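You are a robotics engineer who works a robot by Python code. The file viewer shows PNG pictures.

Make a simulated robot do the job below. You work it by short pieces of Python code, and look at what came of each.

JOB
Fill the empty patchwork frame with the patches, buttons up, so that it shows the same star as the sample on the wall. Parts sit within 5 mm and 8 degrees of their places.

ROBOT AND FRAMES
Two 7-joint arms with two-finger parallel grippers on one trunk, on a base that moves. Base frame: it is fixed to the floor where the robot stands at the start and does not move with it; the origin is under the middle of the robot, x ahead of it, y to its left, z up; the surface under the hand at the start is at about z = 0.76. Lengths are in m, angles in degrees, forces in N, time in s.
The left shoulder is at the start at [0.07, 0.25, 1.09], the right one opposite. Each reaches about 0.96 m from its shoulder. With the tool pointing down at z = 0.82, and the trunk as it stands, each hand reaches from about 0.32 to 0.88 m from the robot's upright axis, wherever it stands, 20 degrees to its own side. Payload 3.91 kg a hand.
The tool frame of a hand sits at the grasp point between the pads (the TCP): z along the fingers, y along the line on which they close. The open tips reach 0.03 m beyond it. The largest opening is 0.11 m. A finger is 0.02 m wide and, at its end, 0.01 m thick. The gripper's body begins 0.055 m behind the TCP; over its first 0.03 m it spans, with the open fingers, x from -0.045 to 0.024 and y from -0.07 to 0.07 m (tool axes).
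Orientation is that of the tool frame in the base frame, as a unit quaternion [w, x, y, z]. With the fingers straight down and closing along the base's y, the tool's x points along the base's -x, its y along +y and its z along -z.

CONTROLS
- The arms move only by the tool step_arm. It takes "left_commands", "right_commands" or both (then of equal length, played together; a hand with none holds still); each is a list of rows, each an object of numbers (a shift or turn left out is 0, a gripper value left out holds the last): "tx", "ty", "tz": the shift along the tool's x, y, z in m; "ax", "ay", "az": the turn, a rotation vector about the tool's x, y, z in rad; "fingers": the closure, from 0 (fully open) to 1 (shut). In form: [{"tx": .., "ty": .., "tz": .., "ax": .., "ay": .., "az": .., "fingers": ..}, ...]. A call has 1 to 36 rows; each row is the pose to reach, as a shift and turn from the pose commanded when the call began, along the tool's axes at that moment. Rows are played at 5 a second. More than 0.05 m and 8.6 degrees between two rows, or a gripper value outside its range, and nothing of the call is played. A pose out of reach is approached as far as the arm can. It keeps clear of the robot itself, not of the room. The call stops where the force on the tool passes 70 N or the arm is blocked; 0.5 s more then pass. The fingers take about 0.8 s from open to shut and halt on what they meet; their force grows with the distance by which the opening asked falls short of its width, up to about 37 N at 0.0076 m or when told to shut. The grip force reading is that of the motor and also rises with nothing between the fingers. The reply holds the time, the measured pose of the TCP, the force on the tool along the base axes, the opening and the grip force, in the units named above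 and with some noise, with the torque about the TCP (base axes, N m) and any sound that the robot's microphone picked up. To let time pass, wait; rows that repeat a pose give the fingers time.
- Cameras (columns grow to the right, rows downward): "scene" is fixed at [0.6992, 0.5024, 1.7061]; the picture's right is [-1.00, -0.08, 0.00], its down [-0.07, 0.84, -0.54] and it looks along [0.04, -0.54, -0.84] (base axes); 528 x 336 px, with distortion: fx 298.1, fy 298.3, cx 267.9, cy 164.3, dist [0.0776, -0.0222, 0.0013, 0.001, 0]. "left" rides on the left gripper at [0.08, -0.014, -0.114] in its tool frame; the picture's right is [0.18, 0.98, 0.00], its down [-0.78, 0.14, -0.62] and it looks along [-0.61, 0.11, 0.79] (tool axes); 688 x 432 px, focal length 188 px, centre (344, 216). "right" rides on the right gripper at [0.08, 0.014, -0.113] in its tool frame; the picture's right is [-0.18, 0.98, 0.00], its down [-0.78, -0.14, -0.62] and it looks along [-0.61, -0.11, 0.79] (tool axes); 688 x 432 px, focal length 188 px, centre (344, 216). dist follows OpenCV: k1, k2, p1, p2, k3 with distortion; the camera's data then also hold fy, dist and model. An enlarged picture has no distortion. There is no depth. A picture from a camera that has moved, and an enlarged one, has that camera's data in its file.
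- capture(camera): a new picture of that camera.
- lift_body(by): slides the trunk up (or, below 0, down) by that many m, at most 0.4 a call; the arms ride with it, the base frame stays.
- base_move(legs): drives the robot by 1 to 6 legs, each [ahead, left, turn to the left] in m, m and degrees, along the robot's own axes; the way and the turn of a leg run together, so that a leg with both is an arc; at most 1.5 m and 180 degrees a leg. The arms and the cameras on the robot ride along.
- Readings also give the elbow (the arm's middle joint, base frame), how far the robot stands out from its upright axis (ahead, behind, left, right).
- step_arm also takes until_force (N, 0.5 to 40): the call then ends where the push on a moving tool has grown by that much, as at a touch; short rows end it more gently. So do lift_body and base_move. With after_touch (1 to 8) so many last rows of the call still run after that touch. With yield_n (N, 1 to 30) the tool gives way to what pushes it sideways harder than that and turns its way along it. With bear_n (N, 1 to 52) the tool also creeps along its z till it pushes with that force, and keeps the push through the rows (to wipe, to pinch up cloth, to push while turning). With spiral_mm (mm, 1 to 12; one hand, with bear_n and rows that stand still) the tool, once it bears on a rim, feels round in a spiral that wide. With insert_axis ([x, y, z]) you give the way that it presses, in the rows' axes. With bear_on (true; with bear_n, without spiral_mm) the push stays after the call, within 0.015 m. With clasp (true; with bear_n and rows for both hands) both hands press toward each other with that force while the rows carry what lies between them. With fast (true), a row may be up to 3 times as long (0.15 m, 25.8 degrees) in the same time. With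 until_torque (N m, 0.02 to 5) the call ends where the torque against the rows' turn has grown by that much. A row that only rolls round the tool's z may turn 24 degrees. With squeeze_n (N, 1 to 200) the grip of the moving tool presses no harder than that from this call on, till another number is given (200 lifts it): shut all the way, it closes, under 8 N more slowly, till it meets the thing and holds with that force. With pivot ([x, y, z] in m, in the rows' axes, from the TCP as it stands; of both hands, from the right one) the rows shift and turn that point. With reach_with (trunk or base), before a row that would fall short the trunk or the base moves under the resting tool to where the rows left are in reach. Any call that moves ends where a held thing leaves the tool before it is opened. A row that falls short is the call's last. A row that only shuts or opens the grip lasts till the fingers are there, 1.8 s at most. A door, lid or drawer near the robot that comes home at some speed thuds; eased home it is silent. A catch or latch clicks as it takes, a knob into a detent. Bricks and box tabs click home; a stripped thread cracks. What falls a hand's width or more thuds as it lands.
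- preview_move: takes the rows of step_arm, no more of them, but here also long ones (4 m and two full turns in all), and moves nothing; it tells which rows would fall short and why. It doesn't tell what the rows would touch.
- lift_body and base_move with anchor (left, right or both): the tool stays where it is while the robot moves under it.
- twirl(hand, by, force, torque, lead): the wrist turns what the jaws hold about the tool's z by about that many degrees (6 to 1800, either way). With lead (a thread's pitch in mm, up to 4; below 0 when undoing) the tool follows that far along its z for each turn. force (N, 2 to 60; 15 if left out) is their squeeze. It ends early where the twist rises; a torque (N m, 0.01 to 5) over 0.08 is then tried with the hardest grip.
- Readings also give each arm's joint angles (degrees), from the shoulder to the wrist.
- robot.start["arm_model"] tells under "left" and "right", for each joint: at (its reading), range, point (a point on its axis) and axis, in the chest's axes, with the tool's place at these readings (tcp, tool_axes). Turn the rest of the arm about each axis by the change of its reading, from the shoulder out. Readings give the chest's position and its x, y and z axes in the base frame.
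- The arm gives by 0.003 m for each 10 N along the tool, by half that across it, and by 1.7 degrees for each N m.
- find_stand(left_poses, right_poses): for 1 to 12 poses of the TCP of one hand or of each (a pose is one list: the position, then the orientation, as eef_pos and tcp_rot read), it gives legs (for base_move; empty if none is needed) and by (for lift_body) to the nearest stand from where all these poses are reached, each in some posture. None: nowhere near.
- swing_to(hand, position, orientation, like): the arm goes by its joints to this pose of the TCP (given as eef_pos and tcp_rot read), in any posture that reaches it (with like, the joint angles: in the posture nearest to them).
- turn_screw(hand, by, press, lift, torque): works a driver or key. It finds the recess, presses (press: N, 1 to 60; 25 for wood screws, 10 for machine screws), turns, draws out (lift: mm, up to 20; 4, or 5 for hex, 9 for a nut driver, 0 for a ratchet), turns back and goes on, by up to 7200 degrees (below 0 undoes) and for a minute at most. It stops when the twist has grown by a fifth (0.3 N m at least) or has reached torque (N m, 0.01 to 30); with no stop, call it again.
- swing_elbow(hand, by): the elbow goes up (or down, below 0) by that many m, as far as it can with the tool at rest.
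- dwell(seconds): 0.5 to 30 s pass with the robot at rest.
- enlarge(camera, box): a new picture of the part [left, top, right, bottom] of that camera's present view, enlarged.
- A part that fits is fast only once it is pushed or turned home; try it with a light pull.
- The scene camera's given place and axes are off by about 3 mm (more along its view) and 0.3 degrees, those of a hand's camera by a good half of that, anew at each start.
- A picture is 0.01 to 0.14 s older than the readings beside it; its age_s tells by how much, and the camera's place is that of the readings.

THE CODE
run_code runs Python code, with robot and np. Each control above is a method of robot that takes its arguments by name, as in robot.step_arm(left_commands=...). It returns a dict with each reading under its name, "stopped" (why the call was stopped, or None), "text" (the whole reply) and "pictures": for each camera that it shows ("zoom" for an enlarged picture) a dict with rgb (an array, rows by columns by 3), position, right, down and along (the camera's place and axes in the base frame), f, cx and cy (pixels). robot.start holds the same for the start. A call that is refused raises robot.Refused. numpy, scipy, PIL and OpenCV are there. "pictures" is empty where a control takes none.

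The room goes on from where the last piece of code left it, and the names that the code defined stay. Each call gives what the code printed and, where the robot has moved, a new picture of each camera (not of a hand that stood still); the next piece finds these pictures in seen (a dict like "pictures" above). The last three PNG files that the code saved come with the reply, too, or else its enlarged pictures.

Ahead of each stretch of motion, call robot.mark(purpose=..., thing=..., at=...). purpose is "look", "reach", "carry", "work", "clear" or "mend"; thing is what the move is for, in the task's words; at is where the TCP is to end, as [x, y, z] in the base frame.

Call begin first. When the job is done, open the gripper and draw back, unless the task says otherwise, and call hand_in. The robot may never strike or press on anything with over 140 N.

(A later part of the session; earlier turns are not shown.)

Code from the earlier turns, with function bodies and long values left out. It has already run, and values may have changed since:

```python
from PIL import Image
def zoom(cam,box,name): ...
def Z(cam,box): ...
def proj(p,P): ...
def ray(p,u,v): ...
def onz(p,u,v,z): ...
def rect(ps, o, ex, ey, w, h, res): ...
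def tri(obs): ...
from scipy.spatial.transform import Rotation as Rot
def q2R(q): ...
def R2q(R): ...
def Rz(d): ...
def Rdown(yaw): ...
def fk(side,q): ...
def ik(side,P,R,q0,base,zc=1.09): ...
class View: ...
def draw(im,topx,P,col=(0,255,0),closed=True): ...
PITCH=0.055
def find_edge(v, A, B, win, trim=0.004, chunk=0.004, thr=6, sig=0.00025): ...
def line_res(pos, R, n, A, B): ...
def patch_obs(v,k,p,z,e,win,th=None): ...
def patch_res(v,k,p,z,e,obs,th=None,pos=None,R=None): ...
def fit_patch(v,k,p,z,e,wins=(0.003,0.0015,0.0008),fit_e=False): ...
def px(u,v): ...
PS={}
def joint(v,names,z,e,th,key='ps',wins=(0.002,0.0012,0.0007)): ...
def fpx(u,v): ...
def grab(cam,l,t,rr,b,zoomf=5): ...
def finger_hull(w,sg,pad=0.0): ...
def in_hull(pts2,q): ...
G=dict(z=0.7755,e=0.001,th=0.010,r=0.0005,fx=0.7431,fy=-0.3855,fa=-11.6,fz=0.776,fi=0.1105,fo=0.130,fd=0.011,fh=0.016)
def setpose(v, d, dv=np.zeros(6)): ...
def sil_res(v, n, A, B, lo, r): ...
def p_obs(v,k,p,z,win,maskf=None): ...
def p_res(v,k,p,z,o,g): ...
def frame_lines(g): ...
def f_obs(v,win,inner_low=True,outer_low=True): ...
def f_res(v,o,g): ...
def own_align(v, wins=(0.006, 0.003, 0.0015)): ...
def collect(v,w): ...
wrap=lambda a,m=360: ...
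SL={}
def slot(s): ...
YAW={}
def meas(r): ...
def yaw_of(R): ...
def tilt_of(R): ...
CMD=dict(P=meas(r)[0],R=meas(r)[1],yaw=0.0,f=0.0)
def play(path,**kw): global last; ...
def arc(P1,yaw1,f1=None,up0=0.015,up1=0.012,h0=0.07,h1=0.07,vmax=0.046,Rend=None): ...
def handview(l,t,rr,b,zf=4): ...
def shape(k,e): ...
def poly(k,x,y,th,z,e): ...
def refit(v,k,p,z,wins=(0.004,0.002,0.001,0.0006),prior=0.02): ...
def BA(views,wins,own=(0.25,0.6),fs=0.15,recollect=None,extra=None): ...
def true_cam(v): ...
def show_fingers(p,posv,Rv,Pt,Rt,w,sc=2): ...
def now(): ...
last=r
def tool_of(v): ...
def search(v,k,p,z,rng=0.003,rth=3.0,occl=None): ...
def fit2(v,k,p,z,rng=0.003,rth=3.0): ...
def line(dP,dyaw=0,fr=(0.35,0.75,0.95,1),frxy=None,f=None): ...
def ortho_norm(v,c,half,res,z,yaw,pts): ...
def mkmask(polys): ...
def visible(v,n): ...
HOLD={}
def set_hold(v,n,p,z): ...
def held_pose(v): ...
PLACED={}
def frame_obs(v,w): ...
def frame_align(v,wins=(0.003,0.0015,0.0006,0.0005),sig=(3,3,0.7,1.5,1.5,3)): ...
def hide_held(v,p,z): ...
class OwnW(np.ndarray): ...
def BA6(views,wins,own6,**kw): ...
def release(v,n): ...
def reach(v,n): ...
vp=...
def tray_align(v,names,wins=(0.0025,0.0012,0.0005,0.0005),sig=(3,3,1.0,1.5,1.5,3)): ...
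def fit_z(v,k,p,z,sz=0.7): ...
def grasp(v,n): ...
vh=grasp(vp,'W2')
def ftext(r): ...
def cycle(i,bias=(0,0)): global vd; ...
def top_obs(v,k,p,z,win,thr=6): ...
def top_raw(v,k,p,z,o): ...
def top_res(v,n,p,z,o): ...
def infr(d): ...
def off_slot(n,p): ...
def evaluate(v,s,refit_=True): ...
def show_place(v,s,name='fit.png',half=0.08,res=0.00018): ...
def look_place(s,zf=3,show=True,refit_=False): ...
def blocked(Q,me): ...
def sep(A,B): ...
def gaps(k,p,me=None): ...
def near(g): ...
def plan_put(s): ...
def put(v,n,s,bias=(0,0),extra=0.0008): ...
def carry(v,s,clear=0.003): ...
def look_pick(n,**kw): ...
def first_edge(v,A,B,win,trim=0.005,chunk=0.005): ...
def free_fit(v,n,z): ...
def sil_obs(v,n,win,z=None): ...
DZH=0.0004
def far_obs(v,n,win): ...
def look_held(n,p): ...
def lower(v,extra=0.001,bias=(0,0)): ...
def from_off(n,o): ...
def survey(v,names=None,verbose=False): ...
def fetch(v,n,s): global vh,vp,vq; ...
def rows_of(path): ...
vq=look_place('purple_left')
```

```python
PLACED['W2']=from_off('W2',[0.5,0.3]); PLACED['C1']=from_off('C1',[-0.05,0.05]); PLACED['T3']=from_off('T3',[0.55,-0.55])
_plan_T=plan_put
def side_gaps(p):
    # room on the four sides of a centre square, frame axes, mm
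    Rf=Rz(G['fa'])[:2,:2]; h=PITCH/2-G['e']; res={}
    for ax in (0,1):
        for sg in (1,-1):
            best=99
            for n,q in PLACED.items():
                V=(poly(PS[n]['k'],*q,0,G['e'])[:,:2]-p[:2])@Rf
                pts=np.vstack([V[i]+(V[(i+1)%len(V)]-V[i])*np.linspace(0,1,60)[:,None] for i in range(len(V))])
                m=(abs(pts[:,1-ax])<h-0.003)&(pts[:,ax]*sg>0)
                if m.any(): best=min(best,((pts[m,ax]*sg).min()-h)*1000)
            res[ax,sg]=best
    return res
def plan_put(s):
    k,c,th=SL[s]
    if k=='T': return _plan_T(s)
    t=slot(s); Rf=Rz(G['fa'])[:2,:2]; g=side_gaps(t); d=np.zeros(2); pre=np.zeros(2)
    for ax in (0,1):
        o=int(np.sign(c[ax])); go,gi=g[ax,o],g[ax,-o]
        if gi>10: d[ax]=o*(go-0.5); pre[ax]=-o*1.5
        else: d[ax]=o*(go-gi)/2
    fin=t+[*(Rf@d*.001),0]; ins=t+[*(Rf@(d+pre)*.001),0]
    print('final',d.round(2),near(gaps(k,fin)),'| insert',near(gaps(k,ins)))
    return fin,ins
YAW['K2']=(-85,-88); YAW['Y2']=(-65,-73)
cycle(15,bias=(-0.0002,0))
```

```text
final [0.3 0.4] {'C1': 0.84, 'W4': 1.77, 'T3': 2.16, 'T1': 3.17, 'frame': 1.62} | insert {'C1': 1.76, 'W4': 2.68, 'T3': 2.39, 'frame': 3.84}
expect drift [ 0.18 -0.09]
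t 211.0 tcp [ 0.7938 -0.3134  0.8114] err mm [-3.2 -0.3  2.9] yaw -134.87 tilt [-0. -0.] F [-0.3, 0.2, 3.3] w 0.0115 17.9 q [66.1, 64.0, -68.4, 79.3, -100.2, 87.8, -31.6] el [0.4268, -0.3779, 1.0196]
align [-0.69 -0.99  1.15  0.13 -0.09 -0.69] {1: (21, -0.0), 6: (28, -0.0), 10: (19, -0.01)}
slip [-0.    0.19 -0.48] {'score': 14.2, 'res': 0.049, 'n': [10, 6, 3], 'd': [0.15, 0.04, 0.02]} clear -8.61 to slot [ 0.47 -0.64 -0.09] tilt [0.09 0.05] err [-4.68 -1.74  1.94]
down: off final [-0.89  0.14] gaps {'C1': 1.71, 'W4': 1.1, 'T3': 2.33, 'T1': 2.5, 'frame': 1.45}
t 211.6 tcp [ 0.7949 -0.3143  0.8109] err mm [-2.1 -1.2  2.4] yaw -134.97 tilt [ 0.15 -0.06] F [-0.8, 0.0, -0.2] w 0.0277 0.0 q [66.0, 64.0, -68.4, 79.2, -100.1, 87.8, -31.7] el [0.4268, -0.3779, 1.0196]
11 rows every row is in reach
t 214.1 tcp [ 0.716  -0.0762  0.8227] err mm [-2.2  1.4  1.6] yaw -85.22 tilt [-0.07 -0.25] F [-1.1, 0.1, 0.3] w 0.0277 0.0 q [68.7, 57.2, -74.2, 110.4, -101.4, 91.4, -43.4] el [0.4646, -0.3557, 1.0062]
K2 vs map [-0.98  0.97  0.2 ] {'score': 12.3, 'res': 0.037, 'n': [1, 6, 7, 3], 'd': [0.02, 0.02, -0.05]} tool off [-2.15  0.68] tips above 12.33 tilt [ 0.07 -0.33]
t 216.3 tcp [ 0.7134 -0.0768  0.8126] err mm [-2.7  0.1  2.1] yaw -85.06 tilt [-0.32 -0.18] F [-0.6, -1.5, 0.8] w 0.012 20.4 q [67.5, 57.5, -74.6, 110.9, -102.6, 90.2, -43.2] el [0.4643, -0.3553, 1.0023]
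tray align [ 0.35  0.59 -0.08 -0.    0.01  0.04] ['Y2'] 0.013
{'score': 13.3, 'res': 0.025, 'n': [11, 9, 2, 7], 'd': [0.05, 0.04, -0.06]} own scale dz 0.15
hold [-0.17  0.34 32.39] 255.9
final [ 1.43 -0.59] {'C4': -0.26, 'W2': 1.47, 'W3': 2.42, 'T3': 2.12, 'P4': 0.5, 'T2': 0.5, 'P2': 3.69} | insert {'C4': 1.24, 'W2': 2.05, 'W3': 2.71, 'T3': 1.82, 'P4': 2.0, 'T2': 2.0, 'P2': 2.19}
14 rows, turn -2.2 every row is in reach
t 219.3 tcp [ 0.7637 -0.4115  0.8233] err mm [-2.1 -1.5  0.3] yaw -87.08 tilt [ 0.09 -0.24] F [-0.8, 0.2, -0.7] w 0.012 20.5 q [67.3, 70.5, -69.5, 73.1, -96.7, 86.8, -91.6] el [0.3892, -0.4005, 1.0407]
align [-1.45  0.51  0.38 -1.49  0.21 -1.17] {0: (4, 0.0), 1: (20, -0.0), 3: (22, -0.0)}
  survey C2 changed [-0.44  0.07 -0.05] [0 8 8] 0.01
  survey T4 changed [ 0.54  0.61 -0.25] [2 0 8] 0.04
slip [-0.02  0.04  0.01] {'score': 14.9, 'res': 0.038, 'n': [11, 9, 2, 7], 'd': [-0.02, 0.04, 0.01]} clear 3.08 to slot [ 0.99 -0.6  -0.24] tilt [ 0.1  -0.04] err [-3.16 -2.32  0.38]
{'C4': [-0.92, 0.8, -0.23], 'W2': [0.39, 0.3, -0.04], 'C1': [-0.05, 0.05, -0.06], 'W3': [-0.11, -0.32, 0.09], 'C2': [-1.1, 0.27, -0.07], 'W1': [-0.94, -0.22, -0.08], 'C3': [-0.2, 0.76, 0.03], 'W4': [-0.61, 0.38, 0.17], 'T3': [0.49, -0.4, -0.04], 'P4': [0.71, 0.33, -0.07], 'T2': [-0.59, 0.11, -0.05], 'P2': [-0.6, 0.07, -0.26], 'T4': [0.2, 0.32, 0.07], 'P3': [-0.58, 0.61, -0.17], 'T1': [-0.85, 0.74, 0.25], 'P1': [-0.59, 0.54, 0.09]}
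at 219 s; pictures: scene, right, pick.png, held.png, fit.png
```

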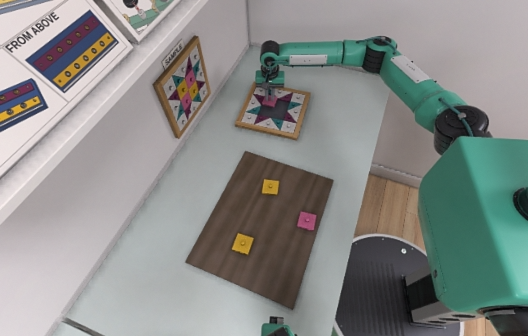

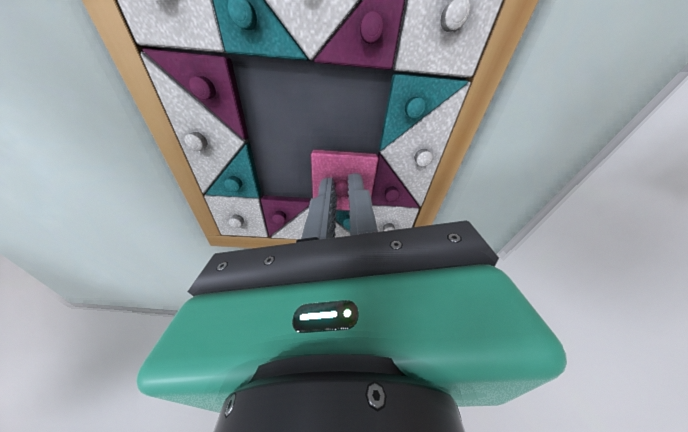

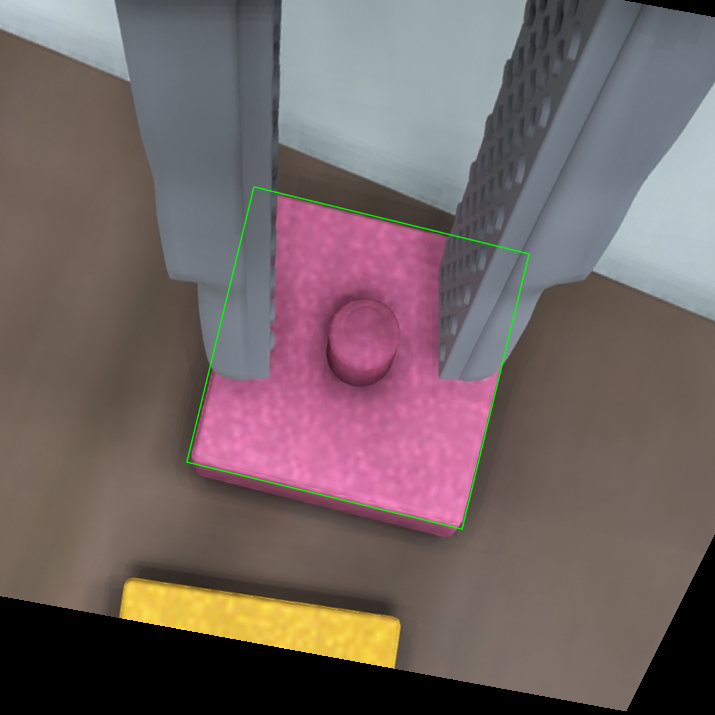

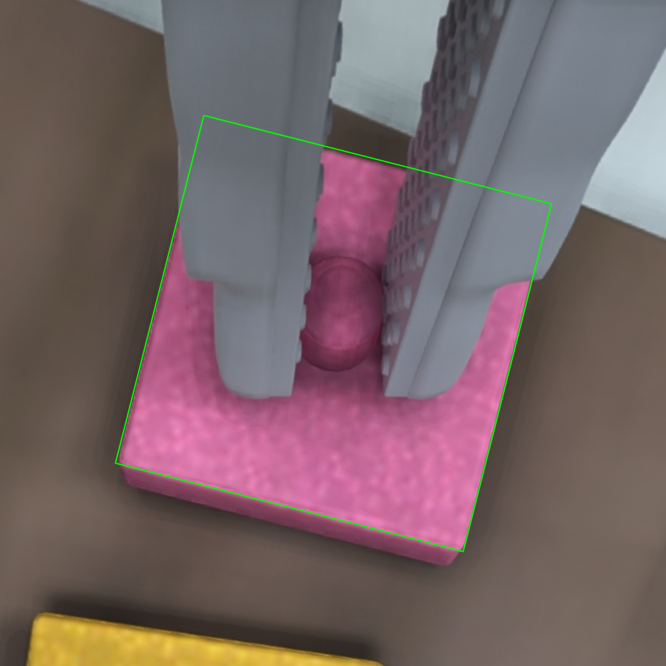

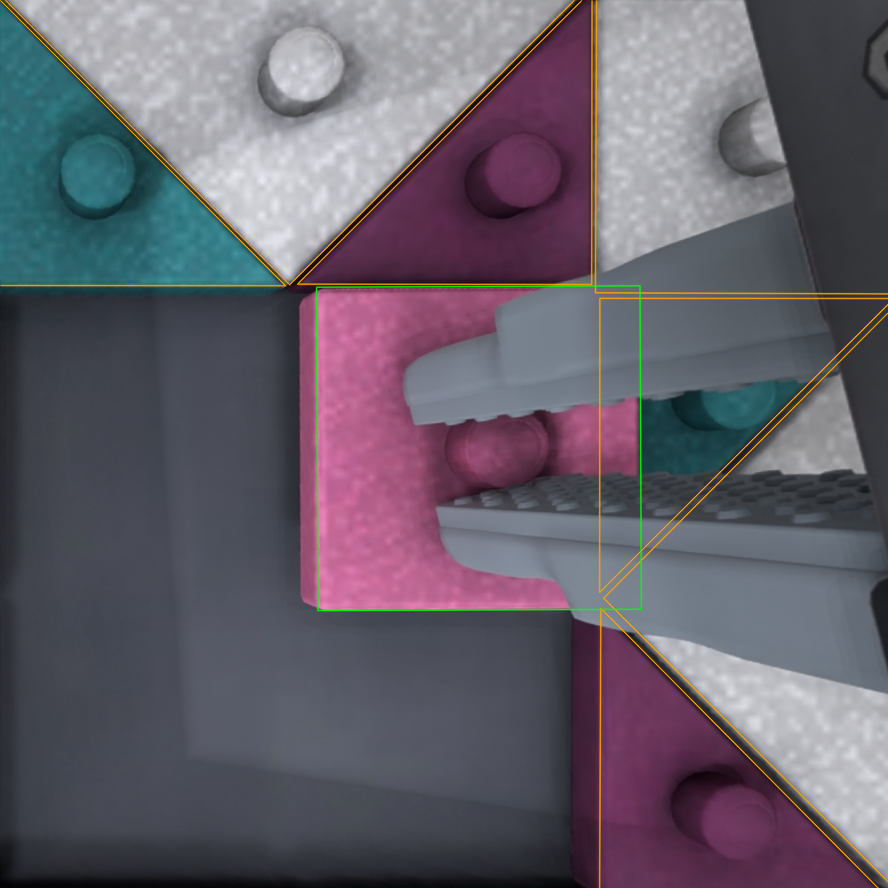

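```python
_plan_S=plan_put
def plan_put(s):
    fin,ins=_plan_S(s); k,c,_=SL[s]
    if k=='S':
        for it in range(10):
            if min(gaps(k,fin).values())>0.2 or np.linalg.norm(ins-fin)<2e-4: break
            fin=fin+(ins-fin)*0.1
        print('  kept',near(gaps(k,fin)))
    return fin,ins
cycle(16)
```

```text
final [ 1.42 -0.59] {'C4': -0.26, 'W2': 1.4, 'W3': 2.41, 'T3': 2.27, 'P4': 0.5, 'T2': 0.5} | insert {'C4': 1.24, 'W2': 1.95, 'W3': 2.71, 'T3': 1.78, 'P4': 2.0, 'T2': 2.0, 'P2': 2.5}
  kept {'C4': 0.25, 'W2': 1.4, 'W3': 2.41, 'T3': 1.76, 'P4': 1.01, 'T2': 1.01, 'P2': 3.49}
expect drift [-0.03  0.2 ]
t 220.9 tcp [ 0.7661 -0.4107  0.8115] err mm [-1.6  0.3  1.6] yaw -87.49 tilt [ 0.17 -0.32] F [-0.2, -0.1, 1.5] w 0.012 20.3 q [66.4, 69.7, -69.7, 71.9, -96.7, 85.7, -91.6] el [0.3935, -0.3982, 1.0349]
align [-1.03  0.14  0.87 -0.06  0.08 -2.44] {1: (18, 0.01), 3: (22, 0.01)}
slip [-0.07  0.03  0.13] {'score': 14.3, 'res': 0.012, 'n': [11, 9, 2, 7], 'd': [0.08, 0.03, 0.13]} clear -8.91 to slot [-1.3  -0.42  0.23] tilt [ 0.31 -0.15] err [-2.64 -1.5   1.54]
down: off final [0.29 0.75] gaps {'C4': 0.89, 'W2': 0.67, 'W3': 3.14, 'T3': 1.12, 'P4': 0.69, 'T2': 1.7, 'P2': 3.66}
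t 221.6 tcp [ 0.7644 -0.4119  0.8113] err mm [-3.3 -0.9  1.4] yaw -87.41 tilt [ 0.01 -0.32] F [-0.5, 1.1, 0.5] w 0.028 0.0 q [66.1, 70.1, -69.6, 72.2, -96.6, 85.2, -91.6] el [0.3898, -0.4016, 1.0344]
14 rows every row is in reach
t 225.4 tcp [ 0.73   -0.0039  0.8229] err mm [-2.1 -0.6  1.4] yaw -65.09 tilt [ 0.25 -0.03] F [-0.8, 0.4, -1.2] w 0.028 0.0 q [69.8, 47.3, -75.5, 108.1, -103.1, 93.6, -56.2] el [0.5194, -0.308, 0.9961]
Y2 vs map [0.43 0.56 0.  ] {'score': 13.7, 'res': 0.014, 'n': [11, 8, 0, 3], 'd': [-0.07, -0.24, -0.5]} tool off [-0.63  1.22] tips above 12.22 tilt [0.21 0.08]
t 227.2 tcp [ 0.7282 -0.0017  0.8128] err mm [-3.3  0.4  1.8] yaw -65.09 tilt [0.06 0.1 ] F [0.1, 0.2, -0.4] w 0.0119 19.9 q [68.9, 47.1, -76.0, 108.0, -104.2, 92.7, -56.1] el [0.5178, -0.3105, 0.9952]
no neighbours
{'score': 15.0, 'res': 0.014, 'n': [11, 11, 2, 5], 'd': [0.0, 0.02, -0.11]} own scale dz 0.07
hold [-0.38  0.22 32.82] 241.54
final [ 0.66 -0.58] {'W3': 1.22, 'C2': 2.95, 'W1': 3.08, 'T2': 0.84, 'P2': 0.49, 'T4': 1.66, 'P3': 3.21, 'K2': 1.65} | insert {'W3': 2.72, 'C2': 2.95, 'W1': 3.08, 'T2': 2.0, 'P2': 1.99, 'T4': 1.66, 'P3': 2.57, 'K2': 1.65}
  kept {'W3': 1.22, 'C2': 2.95, 'W1': 3.08, 'T2': 0.84, 'P2': 0.49, 'T4': 1.66, 'P3': 3.21, 'K2': 1.65}
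15 rows, turn -7.9 every row is in reach
t 231.0 tcp [ 0.7097 -0.3991  0.825 ] err mm [-2.9 -0.3  1.5] yaw -72.85 tilt [0.07 0.09] F [0.5, -0.5, 0.3] w 0.0119 20.1 q [63.2, 78.5, -68.5, 85.4, -94.9, 84.7, -101.0] el [0.3416, -0.4157, 1.0511]
align [-0.54  1.21  0.89  0.31 -0.06 -0.17] {0: (6, -0.0), 1: (17, 0.0), 2: (2, -0.01), 3: (17, -0.0)}
  survey C2 changed [ 0.51 -0.12  0.07] [0 8 8] 0.01
  survey W1 changed [0.44 0.6  0.17] [ 0 19 12] 0.04
  survey W4 changed [-0.97 -0.06  0.19] [12  2] 0.04
  survey T3 changed [ 0.41  0.38 -0.03] [11  9] 0.03
  survey P1 changed [-0.45  0.06 -0.01] [8] 0.02
slip [-0.07  0.05  0.09] {'score': 15.3, 'res': 0.013, 'n': [11, 11, 2, 5], 'd': [0.08, 0.05, 0.09]} clear 3.28 to slot [-0.66 -0.66 -0.07] tilt [0.08 0.17] err [-2.28 -2.2   0.58]
{'C4': [-0.92, 0.8, -0.23], 'W2': [0.54, 0.3, 0.01], 'C1': [-0.11, -0.06, -0.04], 'W3': [-0.11, -0.32, 0.09], 'C2': [-0.58, 0.26, 0.0], 'W1': [-0.63, 0.45, 0.09], 'C3': [-0.2, 0.76, 0.03], 'W4': [-1.54, 0.13, 0.36], 'T3': [0.82, 0.06, -0.07], 'P4': [0.6, 0.22, 0.06], 'T2': [-0.59, 0.11, -0.05], 'P2': [-0.6, 0.07, -0.26], 'T4': [0.2, 0.17, 0.04], 'P3': [-0.91, 0.34, -0.14], 'T1': [-0.86, 0.72, 0.29], 'P1': [-1.04, 0.51, 0.08], 'K2': [1.17, 0.28, 0.12]}
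at 231 s; pictures: scene, right, pick.png, held.png, fit.png
```

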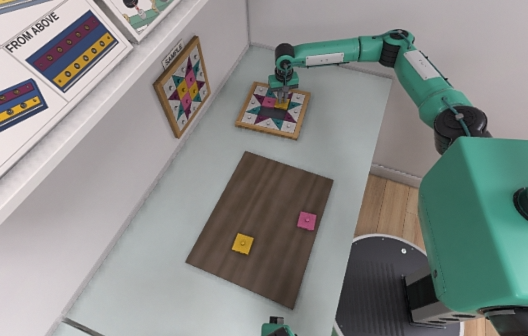

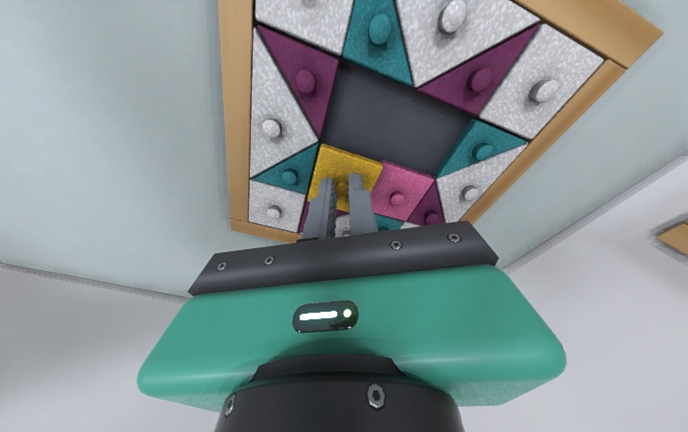

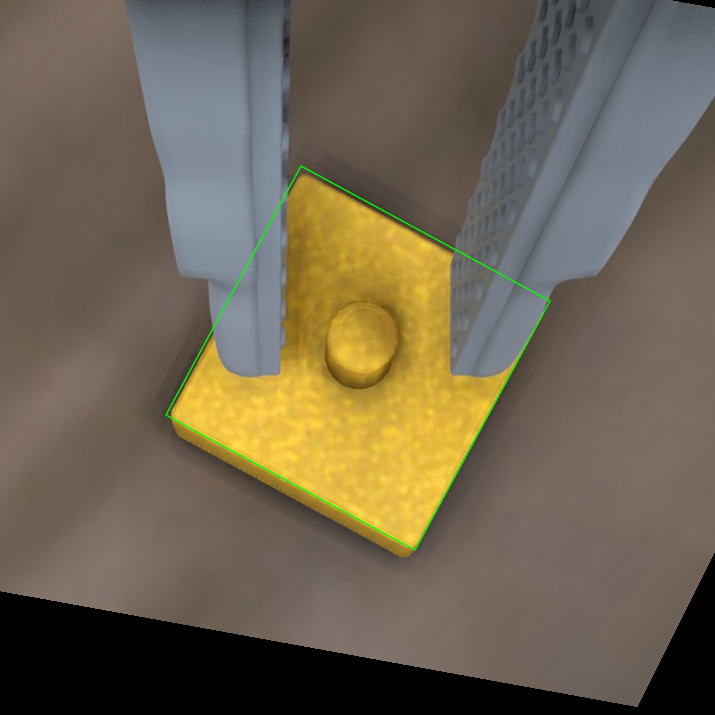

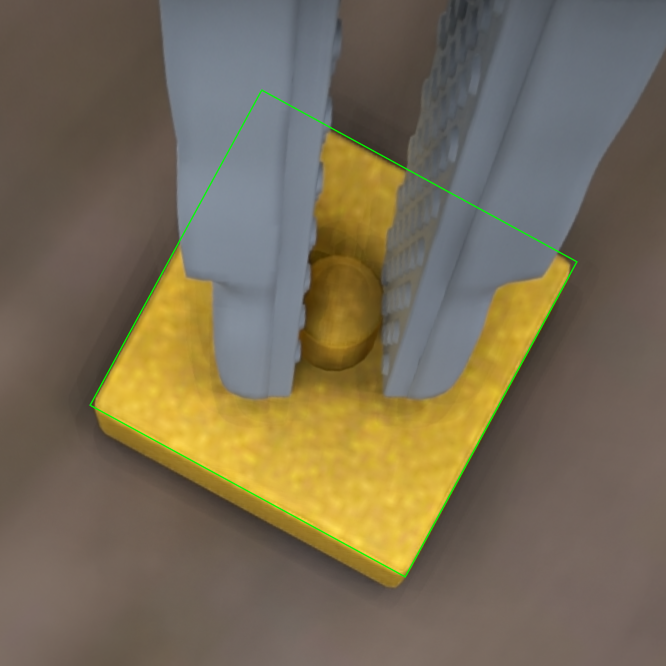

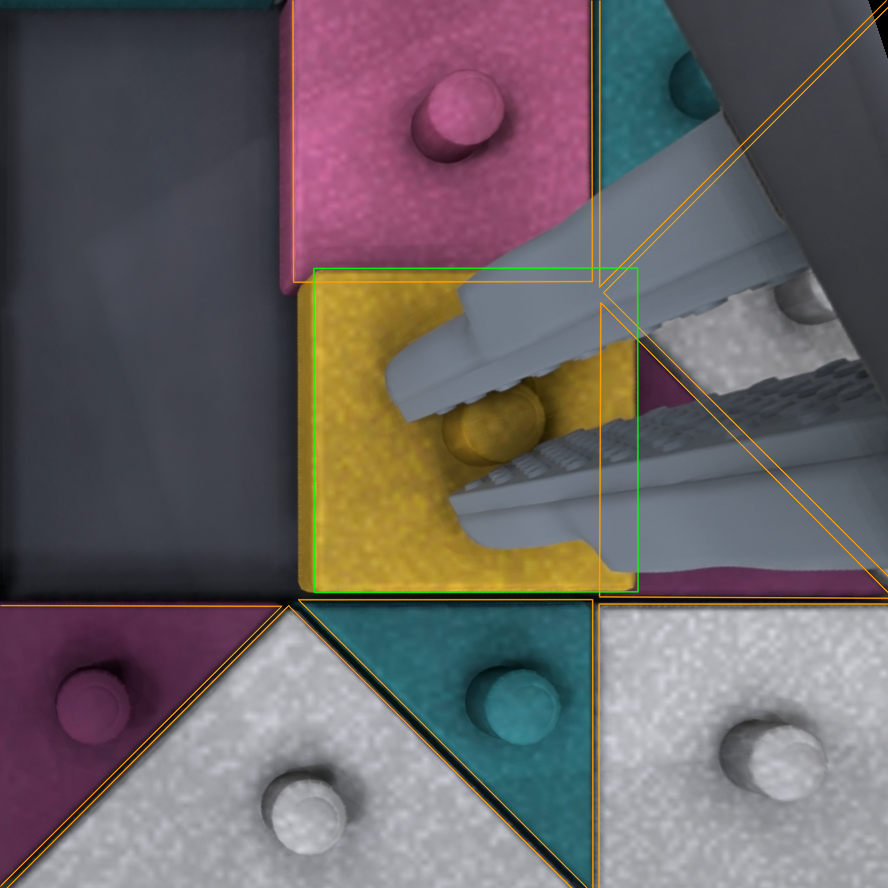

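```python
PLACED['W4']=from_off('W4',[-0.55,0.45]); PLACED['P1']=from_off('P1',[-0.7,0.52])
cycle(17,bias=(0,-0.0003))
```

```text
final [ 0.67 -0.58] {'W3': 1.22, 'C2': 2.48, 'W1': 3.17, 'T2': 0.82, 'P2': 0.49, 'T4': 1.68, 'P3': 2.95, 'K2': 1.68} | insert {'W3': 2.72, 'C2': 2.48, 'W1': 2.78, 'T2': 2.0, 'P2': 1.99, 'T4': 1.68, 'P3': 2.89, 'K2': 1.67}
  kept {'W3': 1.22, 'C2': 2.48, 'W1': 3.17, 'T2': 0.82, 'P2': 0.49, 'T4': 1.68, 'P3': 2.95, 'K2': 1.68}
expect drift [-0.21  0.11]
t 232.6 tcp [ 0.7102 -0.4002  0.8117] err mm [-2.5  0.4  1.6] yaw -72.85 tilt [0.07 0.09] F [-0.8, -0.2, 3.1] w 0.0119 20.0 q [62.1, 78.2, -68.9, 84.6, -95.0, 83.1, -101.4] el [0.3399, -0.4179, 1.0538]
align [ 0.25 -0.84 -0.29 -1.07  0.31  2.22] {0: (4, -0.01), 1: (15, 0.01), 3: (18, 0.0)}
slip [-0.04  0.02  0.09] {'score': 14.5, 'res': 0.01, 'n': [11, 11, 2, 5], 'd': [-0.04, 0.02, 0.09]} clear -9.18 to slot [-0.47  0.87 -0.06] tilt [0.05 0.12] err [-2.58 -1.99  1.47]
down: off final [-0.03 -0.18] gaps {'W3': 1.06, 'C2': 2.47, 'W1': 3.28, 'T2': 0.83, 'P2': 0.28, 'T4': 1.66, 'P3': 3.16, 'K2': 1.74}
t 233.4 tcp [ 0.7096 -0.4007  0.8111] err mm [-3.1 -0.1  1. ] yaw -72.85 tilt [0.23 0.12] F [-0.3, 0.9, -0.4] w 0.028 0.1 q [62.0, 78.2, -69.0, 84.6, -95.0, 83.1, -101.4] el [0.3399, -0.4179, 1.0538]
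18 rows every row is in reach
t 238.1 tcp [0.8022 0.2043 0.8223] err mm [-1.8 -1.2  0.7] yaw -57.07 tilt [-0.11 -0.2 ] F [1.1, -0.1, -0.4] w 0.028 0.1 q [75.2, 16.7, -79.4, 84.0, -105.0, 94.2, -57.5] el [0.6261, -0.1248, 0.988]
Y1 vs map [ 0.52 -0.55  0.09] {'score': 14.7, 'res': 0.041, 'n': [11, 11, 5, 5], 'd': [0.02, -0.15, 0.09]} tool off [-0.37  0.85] tips above 12.52 tilt [-0.07 -0.16]
t 240.0 tcp [0.8005 0.2064 0.8131] err mm [-3.1  0.   2.4] yaw -56.72 tilt [-0. -0.] F [-0.4, 1.0, 0.0] w 0.012 20.3 q [74.6, 16.3, -80.0, 83.4, -105.5, 93.5, -58.1] el [0.624, -0.1202, 0.9887]
no neighbours
{'score': 13.9, 'res': 0.005, 'n': [11, 11, 0, 0], 'd': [0.15, -0.11, -0.4]} own scale dz 0.0
hold [ 0.35  0.35 31.51] 224.0
final [1.51 0.4 ] {'W2': 0.87, 'C1': 0.79, 'W4': 2.82, 'T3': 0.5, 'P4': 2.27, 'P1': 1.3, 'K2': 1.29, 'Y2': 2.37} | insert {'W2': 2.01, 'C1': 1.1, 'W4': 1.75, 'T3': 2.0, 'P4': 2.27, 'T1': 2.85, 'P1': 1.29, 'K2': 1.29, 'Y2': 2.37}
  kept {'W2': 0.87, 'C1': 0.79, 'W4': 2.82, 'T3': 0.5, 'P4': 2.27, 'P1': 1.3, 'K2': 1.29, 'Y2': 2.37}
18 rows, turn 1.3 every row is in reach
t 244.5 tcp [ 0.7744 -0.358   0.8237] err mm [-2.7 -1.   1.5] yaw -55.79 tilt [-0.1   0.05] F [-0.7, -0.7, 1.0] w 0.012 20.1 q [69.2, 68.7, -71.7, 78.8, -97.2, 87.2, -115.2] el [0.4015, -0.3972, 1.0356]
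align [-0.95 -1.16  0.27 -0.81 -0.43 -0.45] {0: (10, 0.01), 1: (10, 0.01), 2: (16, 0.01), 3: (20, -0.0)}
  survey C1 changed [0.1  0.62 0.07] [0 0 8 8] 0.04
  survey C3 changed [0.07 0.66 0.54] [0 0 8] 0.07
  survey P2 changed [ 0.15 -0.03  0.75] [8 9] 0.12
  survey P3 changed [-0.66  2.02 -0.01] [ 0 10 11] 0.01
  survey T1 changed [0.31 0.8  0.07] [8 0 7] 0.04
  survey P1 changed [-0.21  0.58  0.  ] [8 0 8] 0.02
  rejected C3
slip [-0.05  0.08  0.02] {'score': 15.7, 'res': 0.005, 'n': [11, 11, 0, 0], 'd': [0.1, -0.07, 0.02]} clear 3.45 to slot [-0.42 -0.21  0.4 ] tilt [-0.05  0.22] err [-1.89 -2.21  0.75]
{'C4': [-0.92, 0.8, -0.23], 'W2': [0.52, 0.3, 0.11], 'C1': [-0.13, 0.57, 0.03], 'W3': [-0.11, -0.41, -0.02], 'C2': [-0.86, 0.26, -0.03], 'W1': [-0.72, 0.52, -0.02], 'C3': [-0.2, 0.76, 0.03], 'W4': [-0.8, 0.74, 0.37], 'T3': [0.82, 0.06, -0.07], 'P4': [0.6, 0.22, 0.06], 'T2': [-0.59, 0.11, -0.05], 'P2': [-0.44, 0.07, 0.49], 'T4': [0.2, 0.17, 0.04], 'P3': [-1.96, 2.18, -0.15], 'T1': [-0.72, 1.57, 0.36], 'P1': [-1.02, 1.05, 0.08], 'K2': [1.15, 0.29, 0.09], 'Y2': [0.63, -0.48, 0.05]}
at 244 s; pictures: scene, right, pick.png, held.png, fit.png
```

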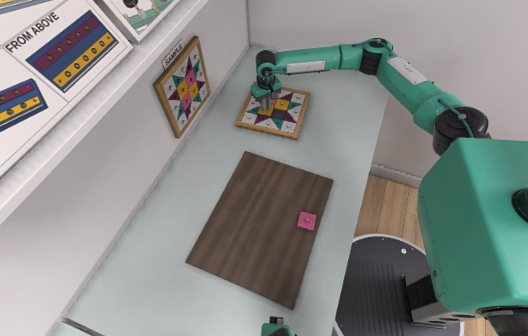

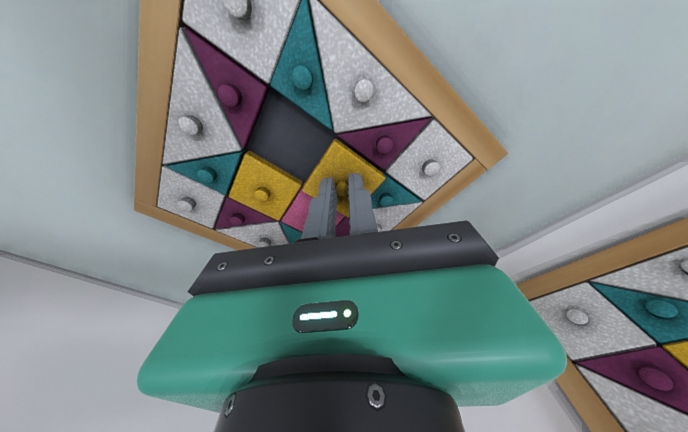

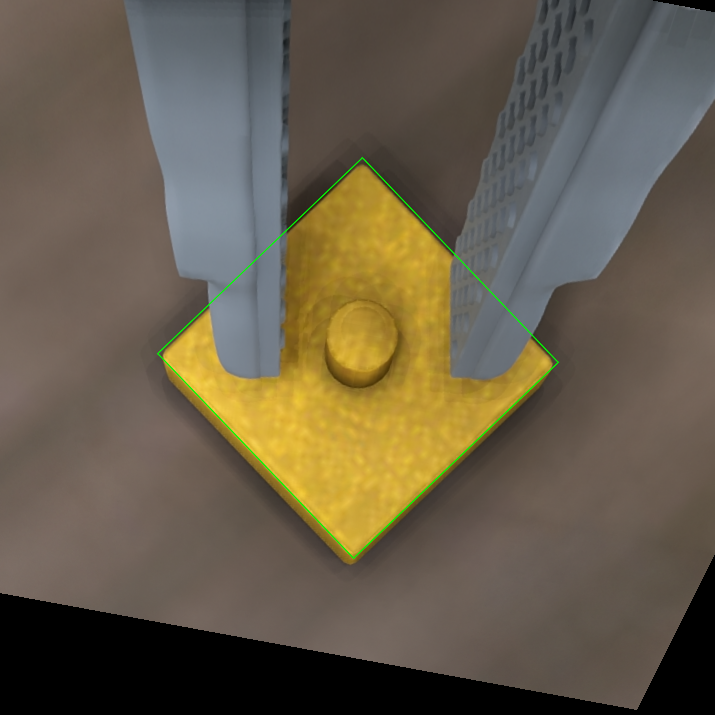

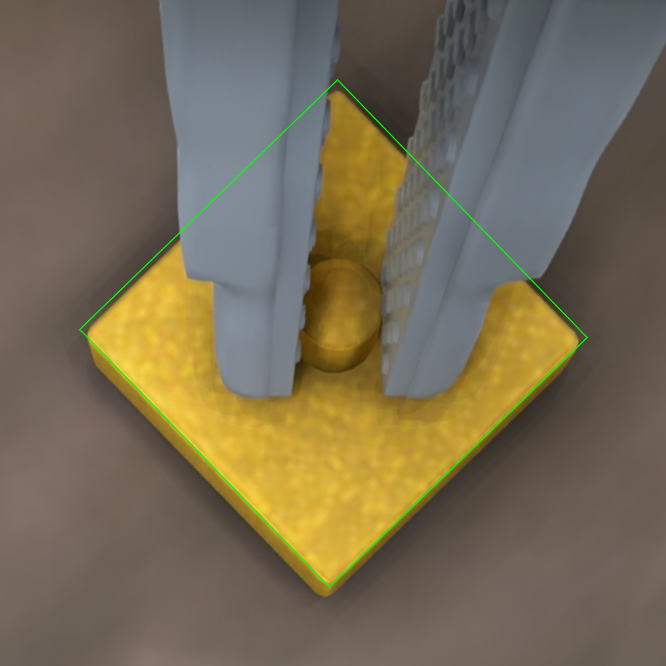

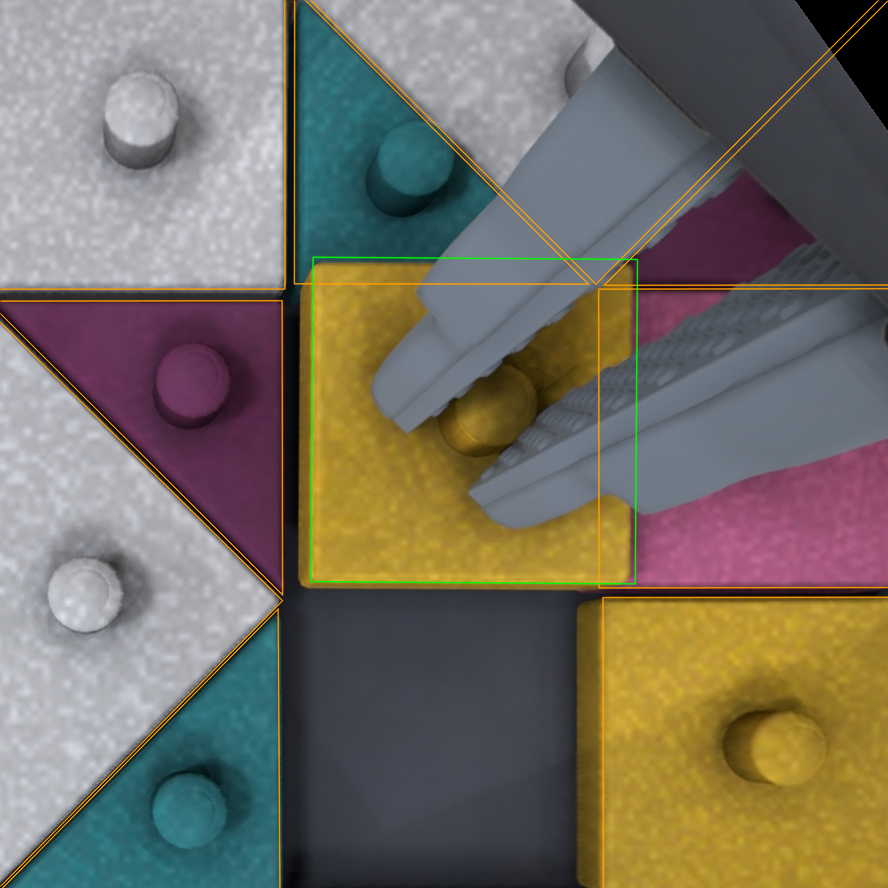

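```python
PLACED['P3']=from_off('P3',[-0.85,0.6]); PLACED['P2'][2]-=0.7
def hold_by_scale(v,n,p,z):
    best=None; k=PS[n]['k']; ry=(np.array([p[0],p[1],z])-v.pos); ry/=ry[2]
    for dz in np.arange(-0.003,0.0021,0.0005):
        q,sc_=search(v,k,np.array(p)+[ry[0]*dz,ry[1]*dz,0],z+dz,0.0009,1.0)
        if best is None or sc_>best[0]: best=(sc_,q,z+dz)
    q,zz=best[1:]
    for it in range(2): q,zz=fit_z(v,k,q,zz,sz=3)
    o=p_obs(v,k,q,zz,0.0005); print('scale dz',round((zz-z)*1000,2),np.bincount(o[:,0].astype(int)),np.median(abs(p_res(v,k,q,zz,o,G))).round(3))
    return q,zz
q,zz=hold_by_scale(vh,'Y1',vh.p,G['z']+DZH); set_hold(vh,'Y1',q,zz)
evaluate(vq,'mid_TL',False); show_place(vq,'mid_TL',half=0.06,res=0.00015); plan_put('mid_TL')
```

```text
scale dz -1.22 [11 11  4  4] 0.014
hold [3.000e-02 2.200e-01 3.274e+01] 224.0
slip [-0.03  0.07 -0.  ] {'score': 16.3, 'res': 0.01, 'n': [11, 11, 4, 4], 'd': [-0.03, 0.07, -0.0]} clear 2.23 to slot [-0.5   0.13  0.39] tilt [-0.05  0.22] err [-1.89 -2.21  0.75]
final [1.51 0.66] {'W2': 1.09, 'C1': 1.13, 'W4': 3.02, 'T3': 0.5, 'P4': 2.53, 'P1': 1.57, 'K2': 1.56, 'Y2': 2.34} | insert {'W2': 2.15, 'C1': 1.13, 'W4': 1.95, 'T3': 2.0, 'P4': 2.53, 'T1': 2.69, 'P1': 1.56, 'K2': 1.56, 'Y2': 2.34}
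  kept {'W2': 1.09, 'C1': 1.13, 'W4': 3.02, 'T3': 0.5, 'P4': 2.53, 'P1': 1.57, 'K2': 1.56, 'Y2': 2.34}
at 244 s; pictures: fit.png
```

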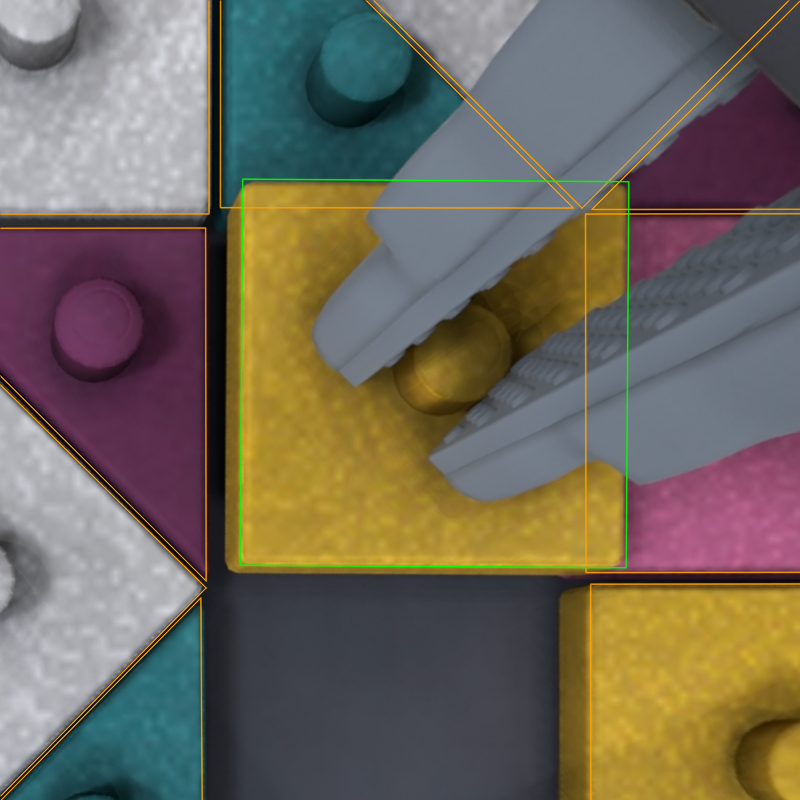

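```python
_look_held=look_held
def look_held(n,p):
    v=_look_held(n,p); q,zz=hold_by_scale(v,n,v.p,G['z']+DZH); set_hold(v,n,q,zz); v.p=q
    im,tp=v.ortho(q[:2],0.05,0.00015,zz,CMD['yaw']); draw(im,tp,poly(PS[n]['k'],*q,zz,G['e'])); Image.fromarray(im).save('held.png')
    return v
cycle(18,bias=(-0.0001,-0.0002))
```

```text
final [1.51 0.66] {'W2': 1.09, 'C1': 1.13, 'W4': 3.02, 'T3': 0.5, 'P4': 2.53, 'P1': 1.57, 'K2': 1.56, 'Y2': 2.34} | insert {'W2': 2.15, 'C1': 1.13, 'W4': 1.95, 'T3': 2.0, 'P4': 2.53, 'T1': 2.69, 'P1': 1.56, 'K2': 1.56, 'Y2': 2.34}
  kept {'W2': 1.09, 'C1': 1.13, 'W4': 3.02, 'T3': 0.5, 'P4': 2.53, 'P1': 1.57, 'K2': 1.56, 'Y2': 2.34}
expect drift [-0.29  0.11]
t 246.0 tcp [ 0.7763 -0.3566  0.8131] err mm [-2.1  0.2  3.2] yaw -55.18 tilt [-0. -0.] F [-0.5, 1.2, 3.1] w 0.012 20.4 q [69.8, 68.4, -74.2, 78.0, -96.6, 85.3, -115.9] el [0.4047, -0.395, 1.0371]
align [-1.06  0.37  0.15 -2.43 -0.07 -1.16] {0: (8, -0.0), 1: (8, -0.01), 2: (15, 0.0), 3: (19, 0.01)}
slip [-0.11 -0.45  0.16] {'score': 14.1, 'res': 0.037, 'n': [11, 11, 0, 3], 'd': [-0.11, -0.45, 0.16]} clear -9.06 to slot [-1.82 -0.39 -0.12] tilt [-0.07  0.09] err [-1.88 -1.93  1.76]
down: off final [0.2  0.08] gaps {'W2': 1.01, 'C1': 0.99, 'W4': 3.1, 'T3': 0.24, 'P4': 2.67, 'P1': 1.5, 'K2': 1.67, 'Y2': 2.39}
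t 246.6 tcp [ 0.775  -0.3565  0.8111] err mm [-3.4  0.3  1.2] yaw -55.28 tilt [ 0.1  -0.05] F [1.3, 0.2, 0.5] w 0.0278 0.0 q [69.7, 68.4, -74.2, 78.0, -96.6, 85.2, -115.9] el [0.4047, -0.395, 1.0371]
16 rows every row is in reach
t 250.8 tcp [0.6007 0.1118 0.8227] err mm [-2.  -0.9  1.4] yaw -55.79 tilt [-0.05 -0.1 ] F [0.3, -0.5, 0.1] w 0.0278 0.1 q [68.8, 37.2, -79.9, 126.6, -105.6, 97.4, -37.3] el [0.5589, -0.2528, 0.9704]
K1 vs map [ 0.04 -0.62  0.18] {'score': 13.7, 'res': 0.026, 'n': [11, 2, 3, 5], 'd': [-0.16, -0.07, -0.07]} tool off [-0.86  1.06] tips above 12.45 tilt [-0.02  0.03]
t 253.0 tcp [0.5991 0.1131 0.8116] err mm [-2.8 -0.7  1.1] yaw -55.79 tilt [-0.1   0.05] F [0.2, 0.4, -0.9] w 0.0118 17.9 q [67.9, 37.0, -80.8, 126.5, -107.1, 96.8, -37.2] el [0.5538, -0.2538, 0.9663]
no neighbours
{'score': 14.3, 'res': 0.019, 'n': [11, 1, 3, 4], 'd': [0.2, -0.07, -0.06]} own scale dz 0.36
hold [-1.33  0.34 32.93] 224.65
scale dz 0.4 [11  1  3  4] 0.01
hold [-1.13  0.3  32.52] 224.68
final [0.42 0.51] {'W1': 2.63, 'C3': 1.84, 'W4': 1.71, 'T4': 2.4, 'P3': 2.45, 'T1': 2.18, 'P1': 1.71, 'K2': 1.91, 'Y2': 2.19, 'Y1': 2.45} | insert {'W1': 2.63, 'C3': 1.84, 'W4': 1.71, 'T4': 2.4, 'P3': 2.45, 'T1': 2.18, 'P1': 1.71, 'K2': 1.91, 'Y2': 2.19, 'Y1': 2.45}
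  kept {'W1': 2.63, 'C3': 1.84, 'W4': 1.71, 'T4': 2.4, 'P3': 2.45, 'T1': 2.18, 'P1': 1.71, 'K2': 1.91, 'Y2': 2.19, 'Y1': 2.45}
17 rows, turn -0.2 every row is in reach
t 257.4 tcp [ 0.7208 -0.3455  0.8242] err mm [-1.8 -0.8  1. ] yaw -55.79 tilt [-0.1   0.05] F [0.0, -0.9, -0.1] w 0.0118 18.2 q [64.7, 76.3, -70.0, 90.9, -96.0, 85.2, -110.4] el [0.3528, -0.4122, 1.0475]
align [-0.22  0.37  0.16 -0.45  1.37  1.33] {0: (3, -0.02), 1: (3, -0.0), 2: (23, -0.0), 3: (25, 0.0)}
  survey C1 changed [ 0.05 -0.58 -0.1 ] [0 0 7 7] 0.03
  survey W1 changed [-0.08 -0.75  0.09] [ 0 19 12] 0.01
  survey C3 changed [0.2  0.35 0.44] [0 8 8] 0.04
  survey T1 changed [-0.75  0.02  0.07] [ 8 12] 0.03
slip [-0.08  0.09  0.11] {'score': 15.3, 'res': 0.006, 'n': [11, 11, 2, 3], 'd': [0.07, 0.09, 0.11]} clear 3.44 to slot [-0.94 -0.6  -0.34] tilt [-0.14  0.04] err [-1.69 -2.    0.75]
{'C4': [-0.92, 0.8, -0.23], 'W2': [0.52, 0.3, 0.11], 'C1': [0.04, 0.01, -0.07], 'W3': [-0.11, -0.41, -0.02], 'C2': [-0.6, 0.17, 0.01], 'W1': [-0.65, -0.23, 0.07], 'C3': [-0.07, 1.14, 0.47], 'W4': [-0.55, 0.45, 0.28], 'T3': [0.82, 0.06, -0.07], 'P4': [0.6, 0.22, 0.06], 'T2': [-0.59, 0.11, -0.05], 'P2': [-0.44, 0.07, -0.21], 'T4': [0.2, 0.17, 0.04], 'P3': [-0.93, 0.52, -0.15], 'T1': [-1.46, 1.44, 0.42], 'P1': [-0.98, 0.87, 0.09], 'K2': [1.15, 0.29, 0.09], 'Y2': [0.75, -0.63, 0.07], 'Y1': [1.75, 0.64, 0.25]}
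at 257 s; pictures: scene, right, pick.png, held.png, fit.png
```

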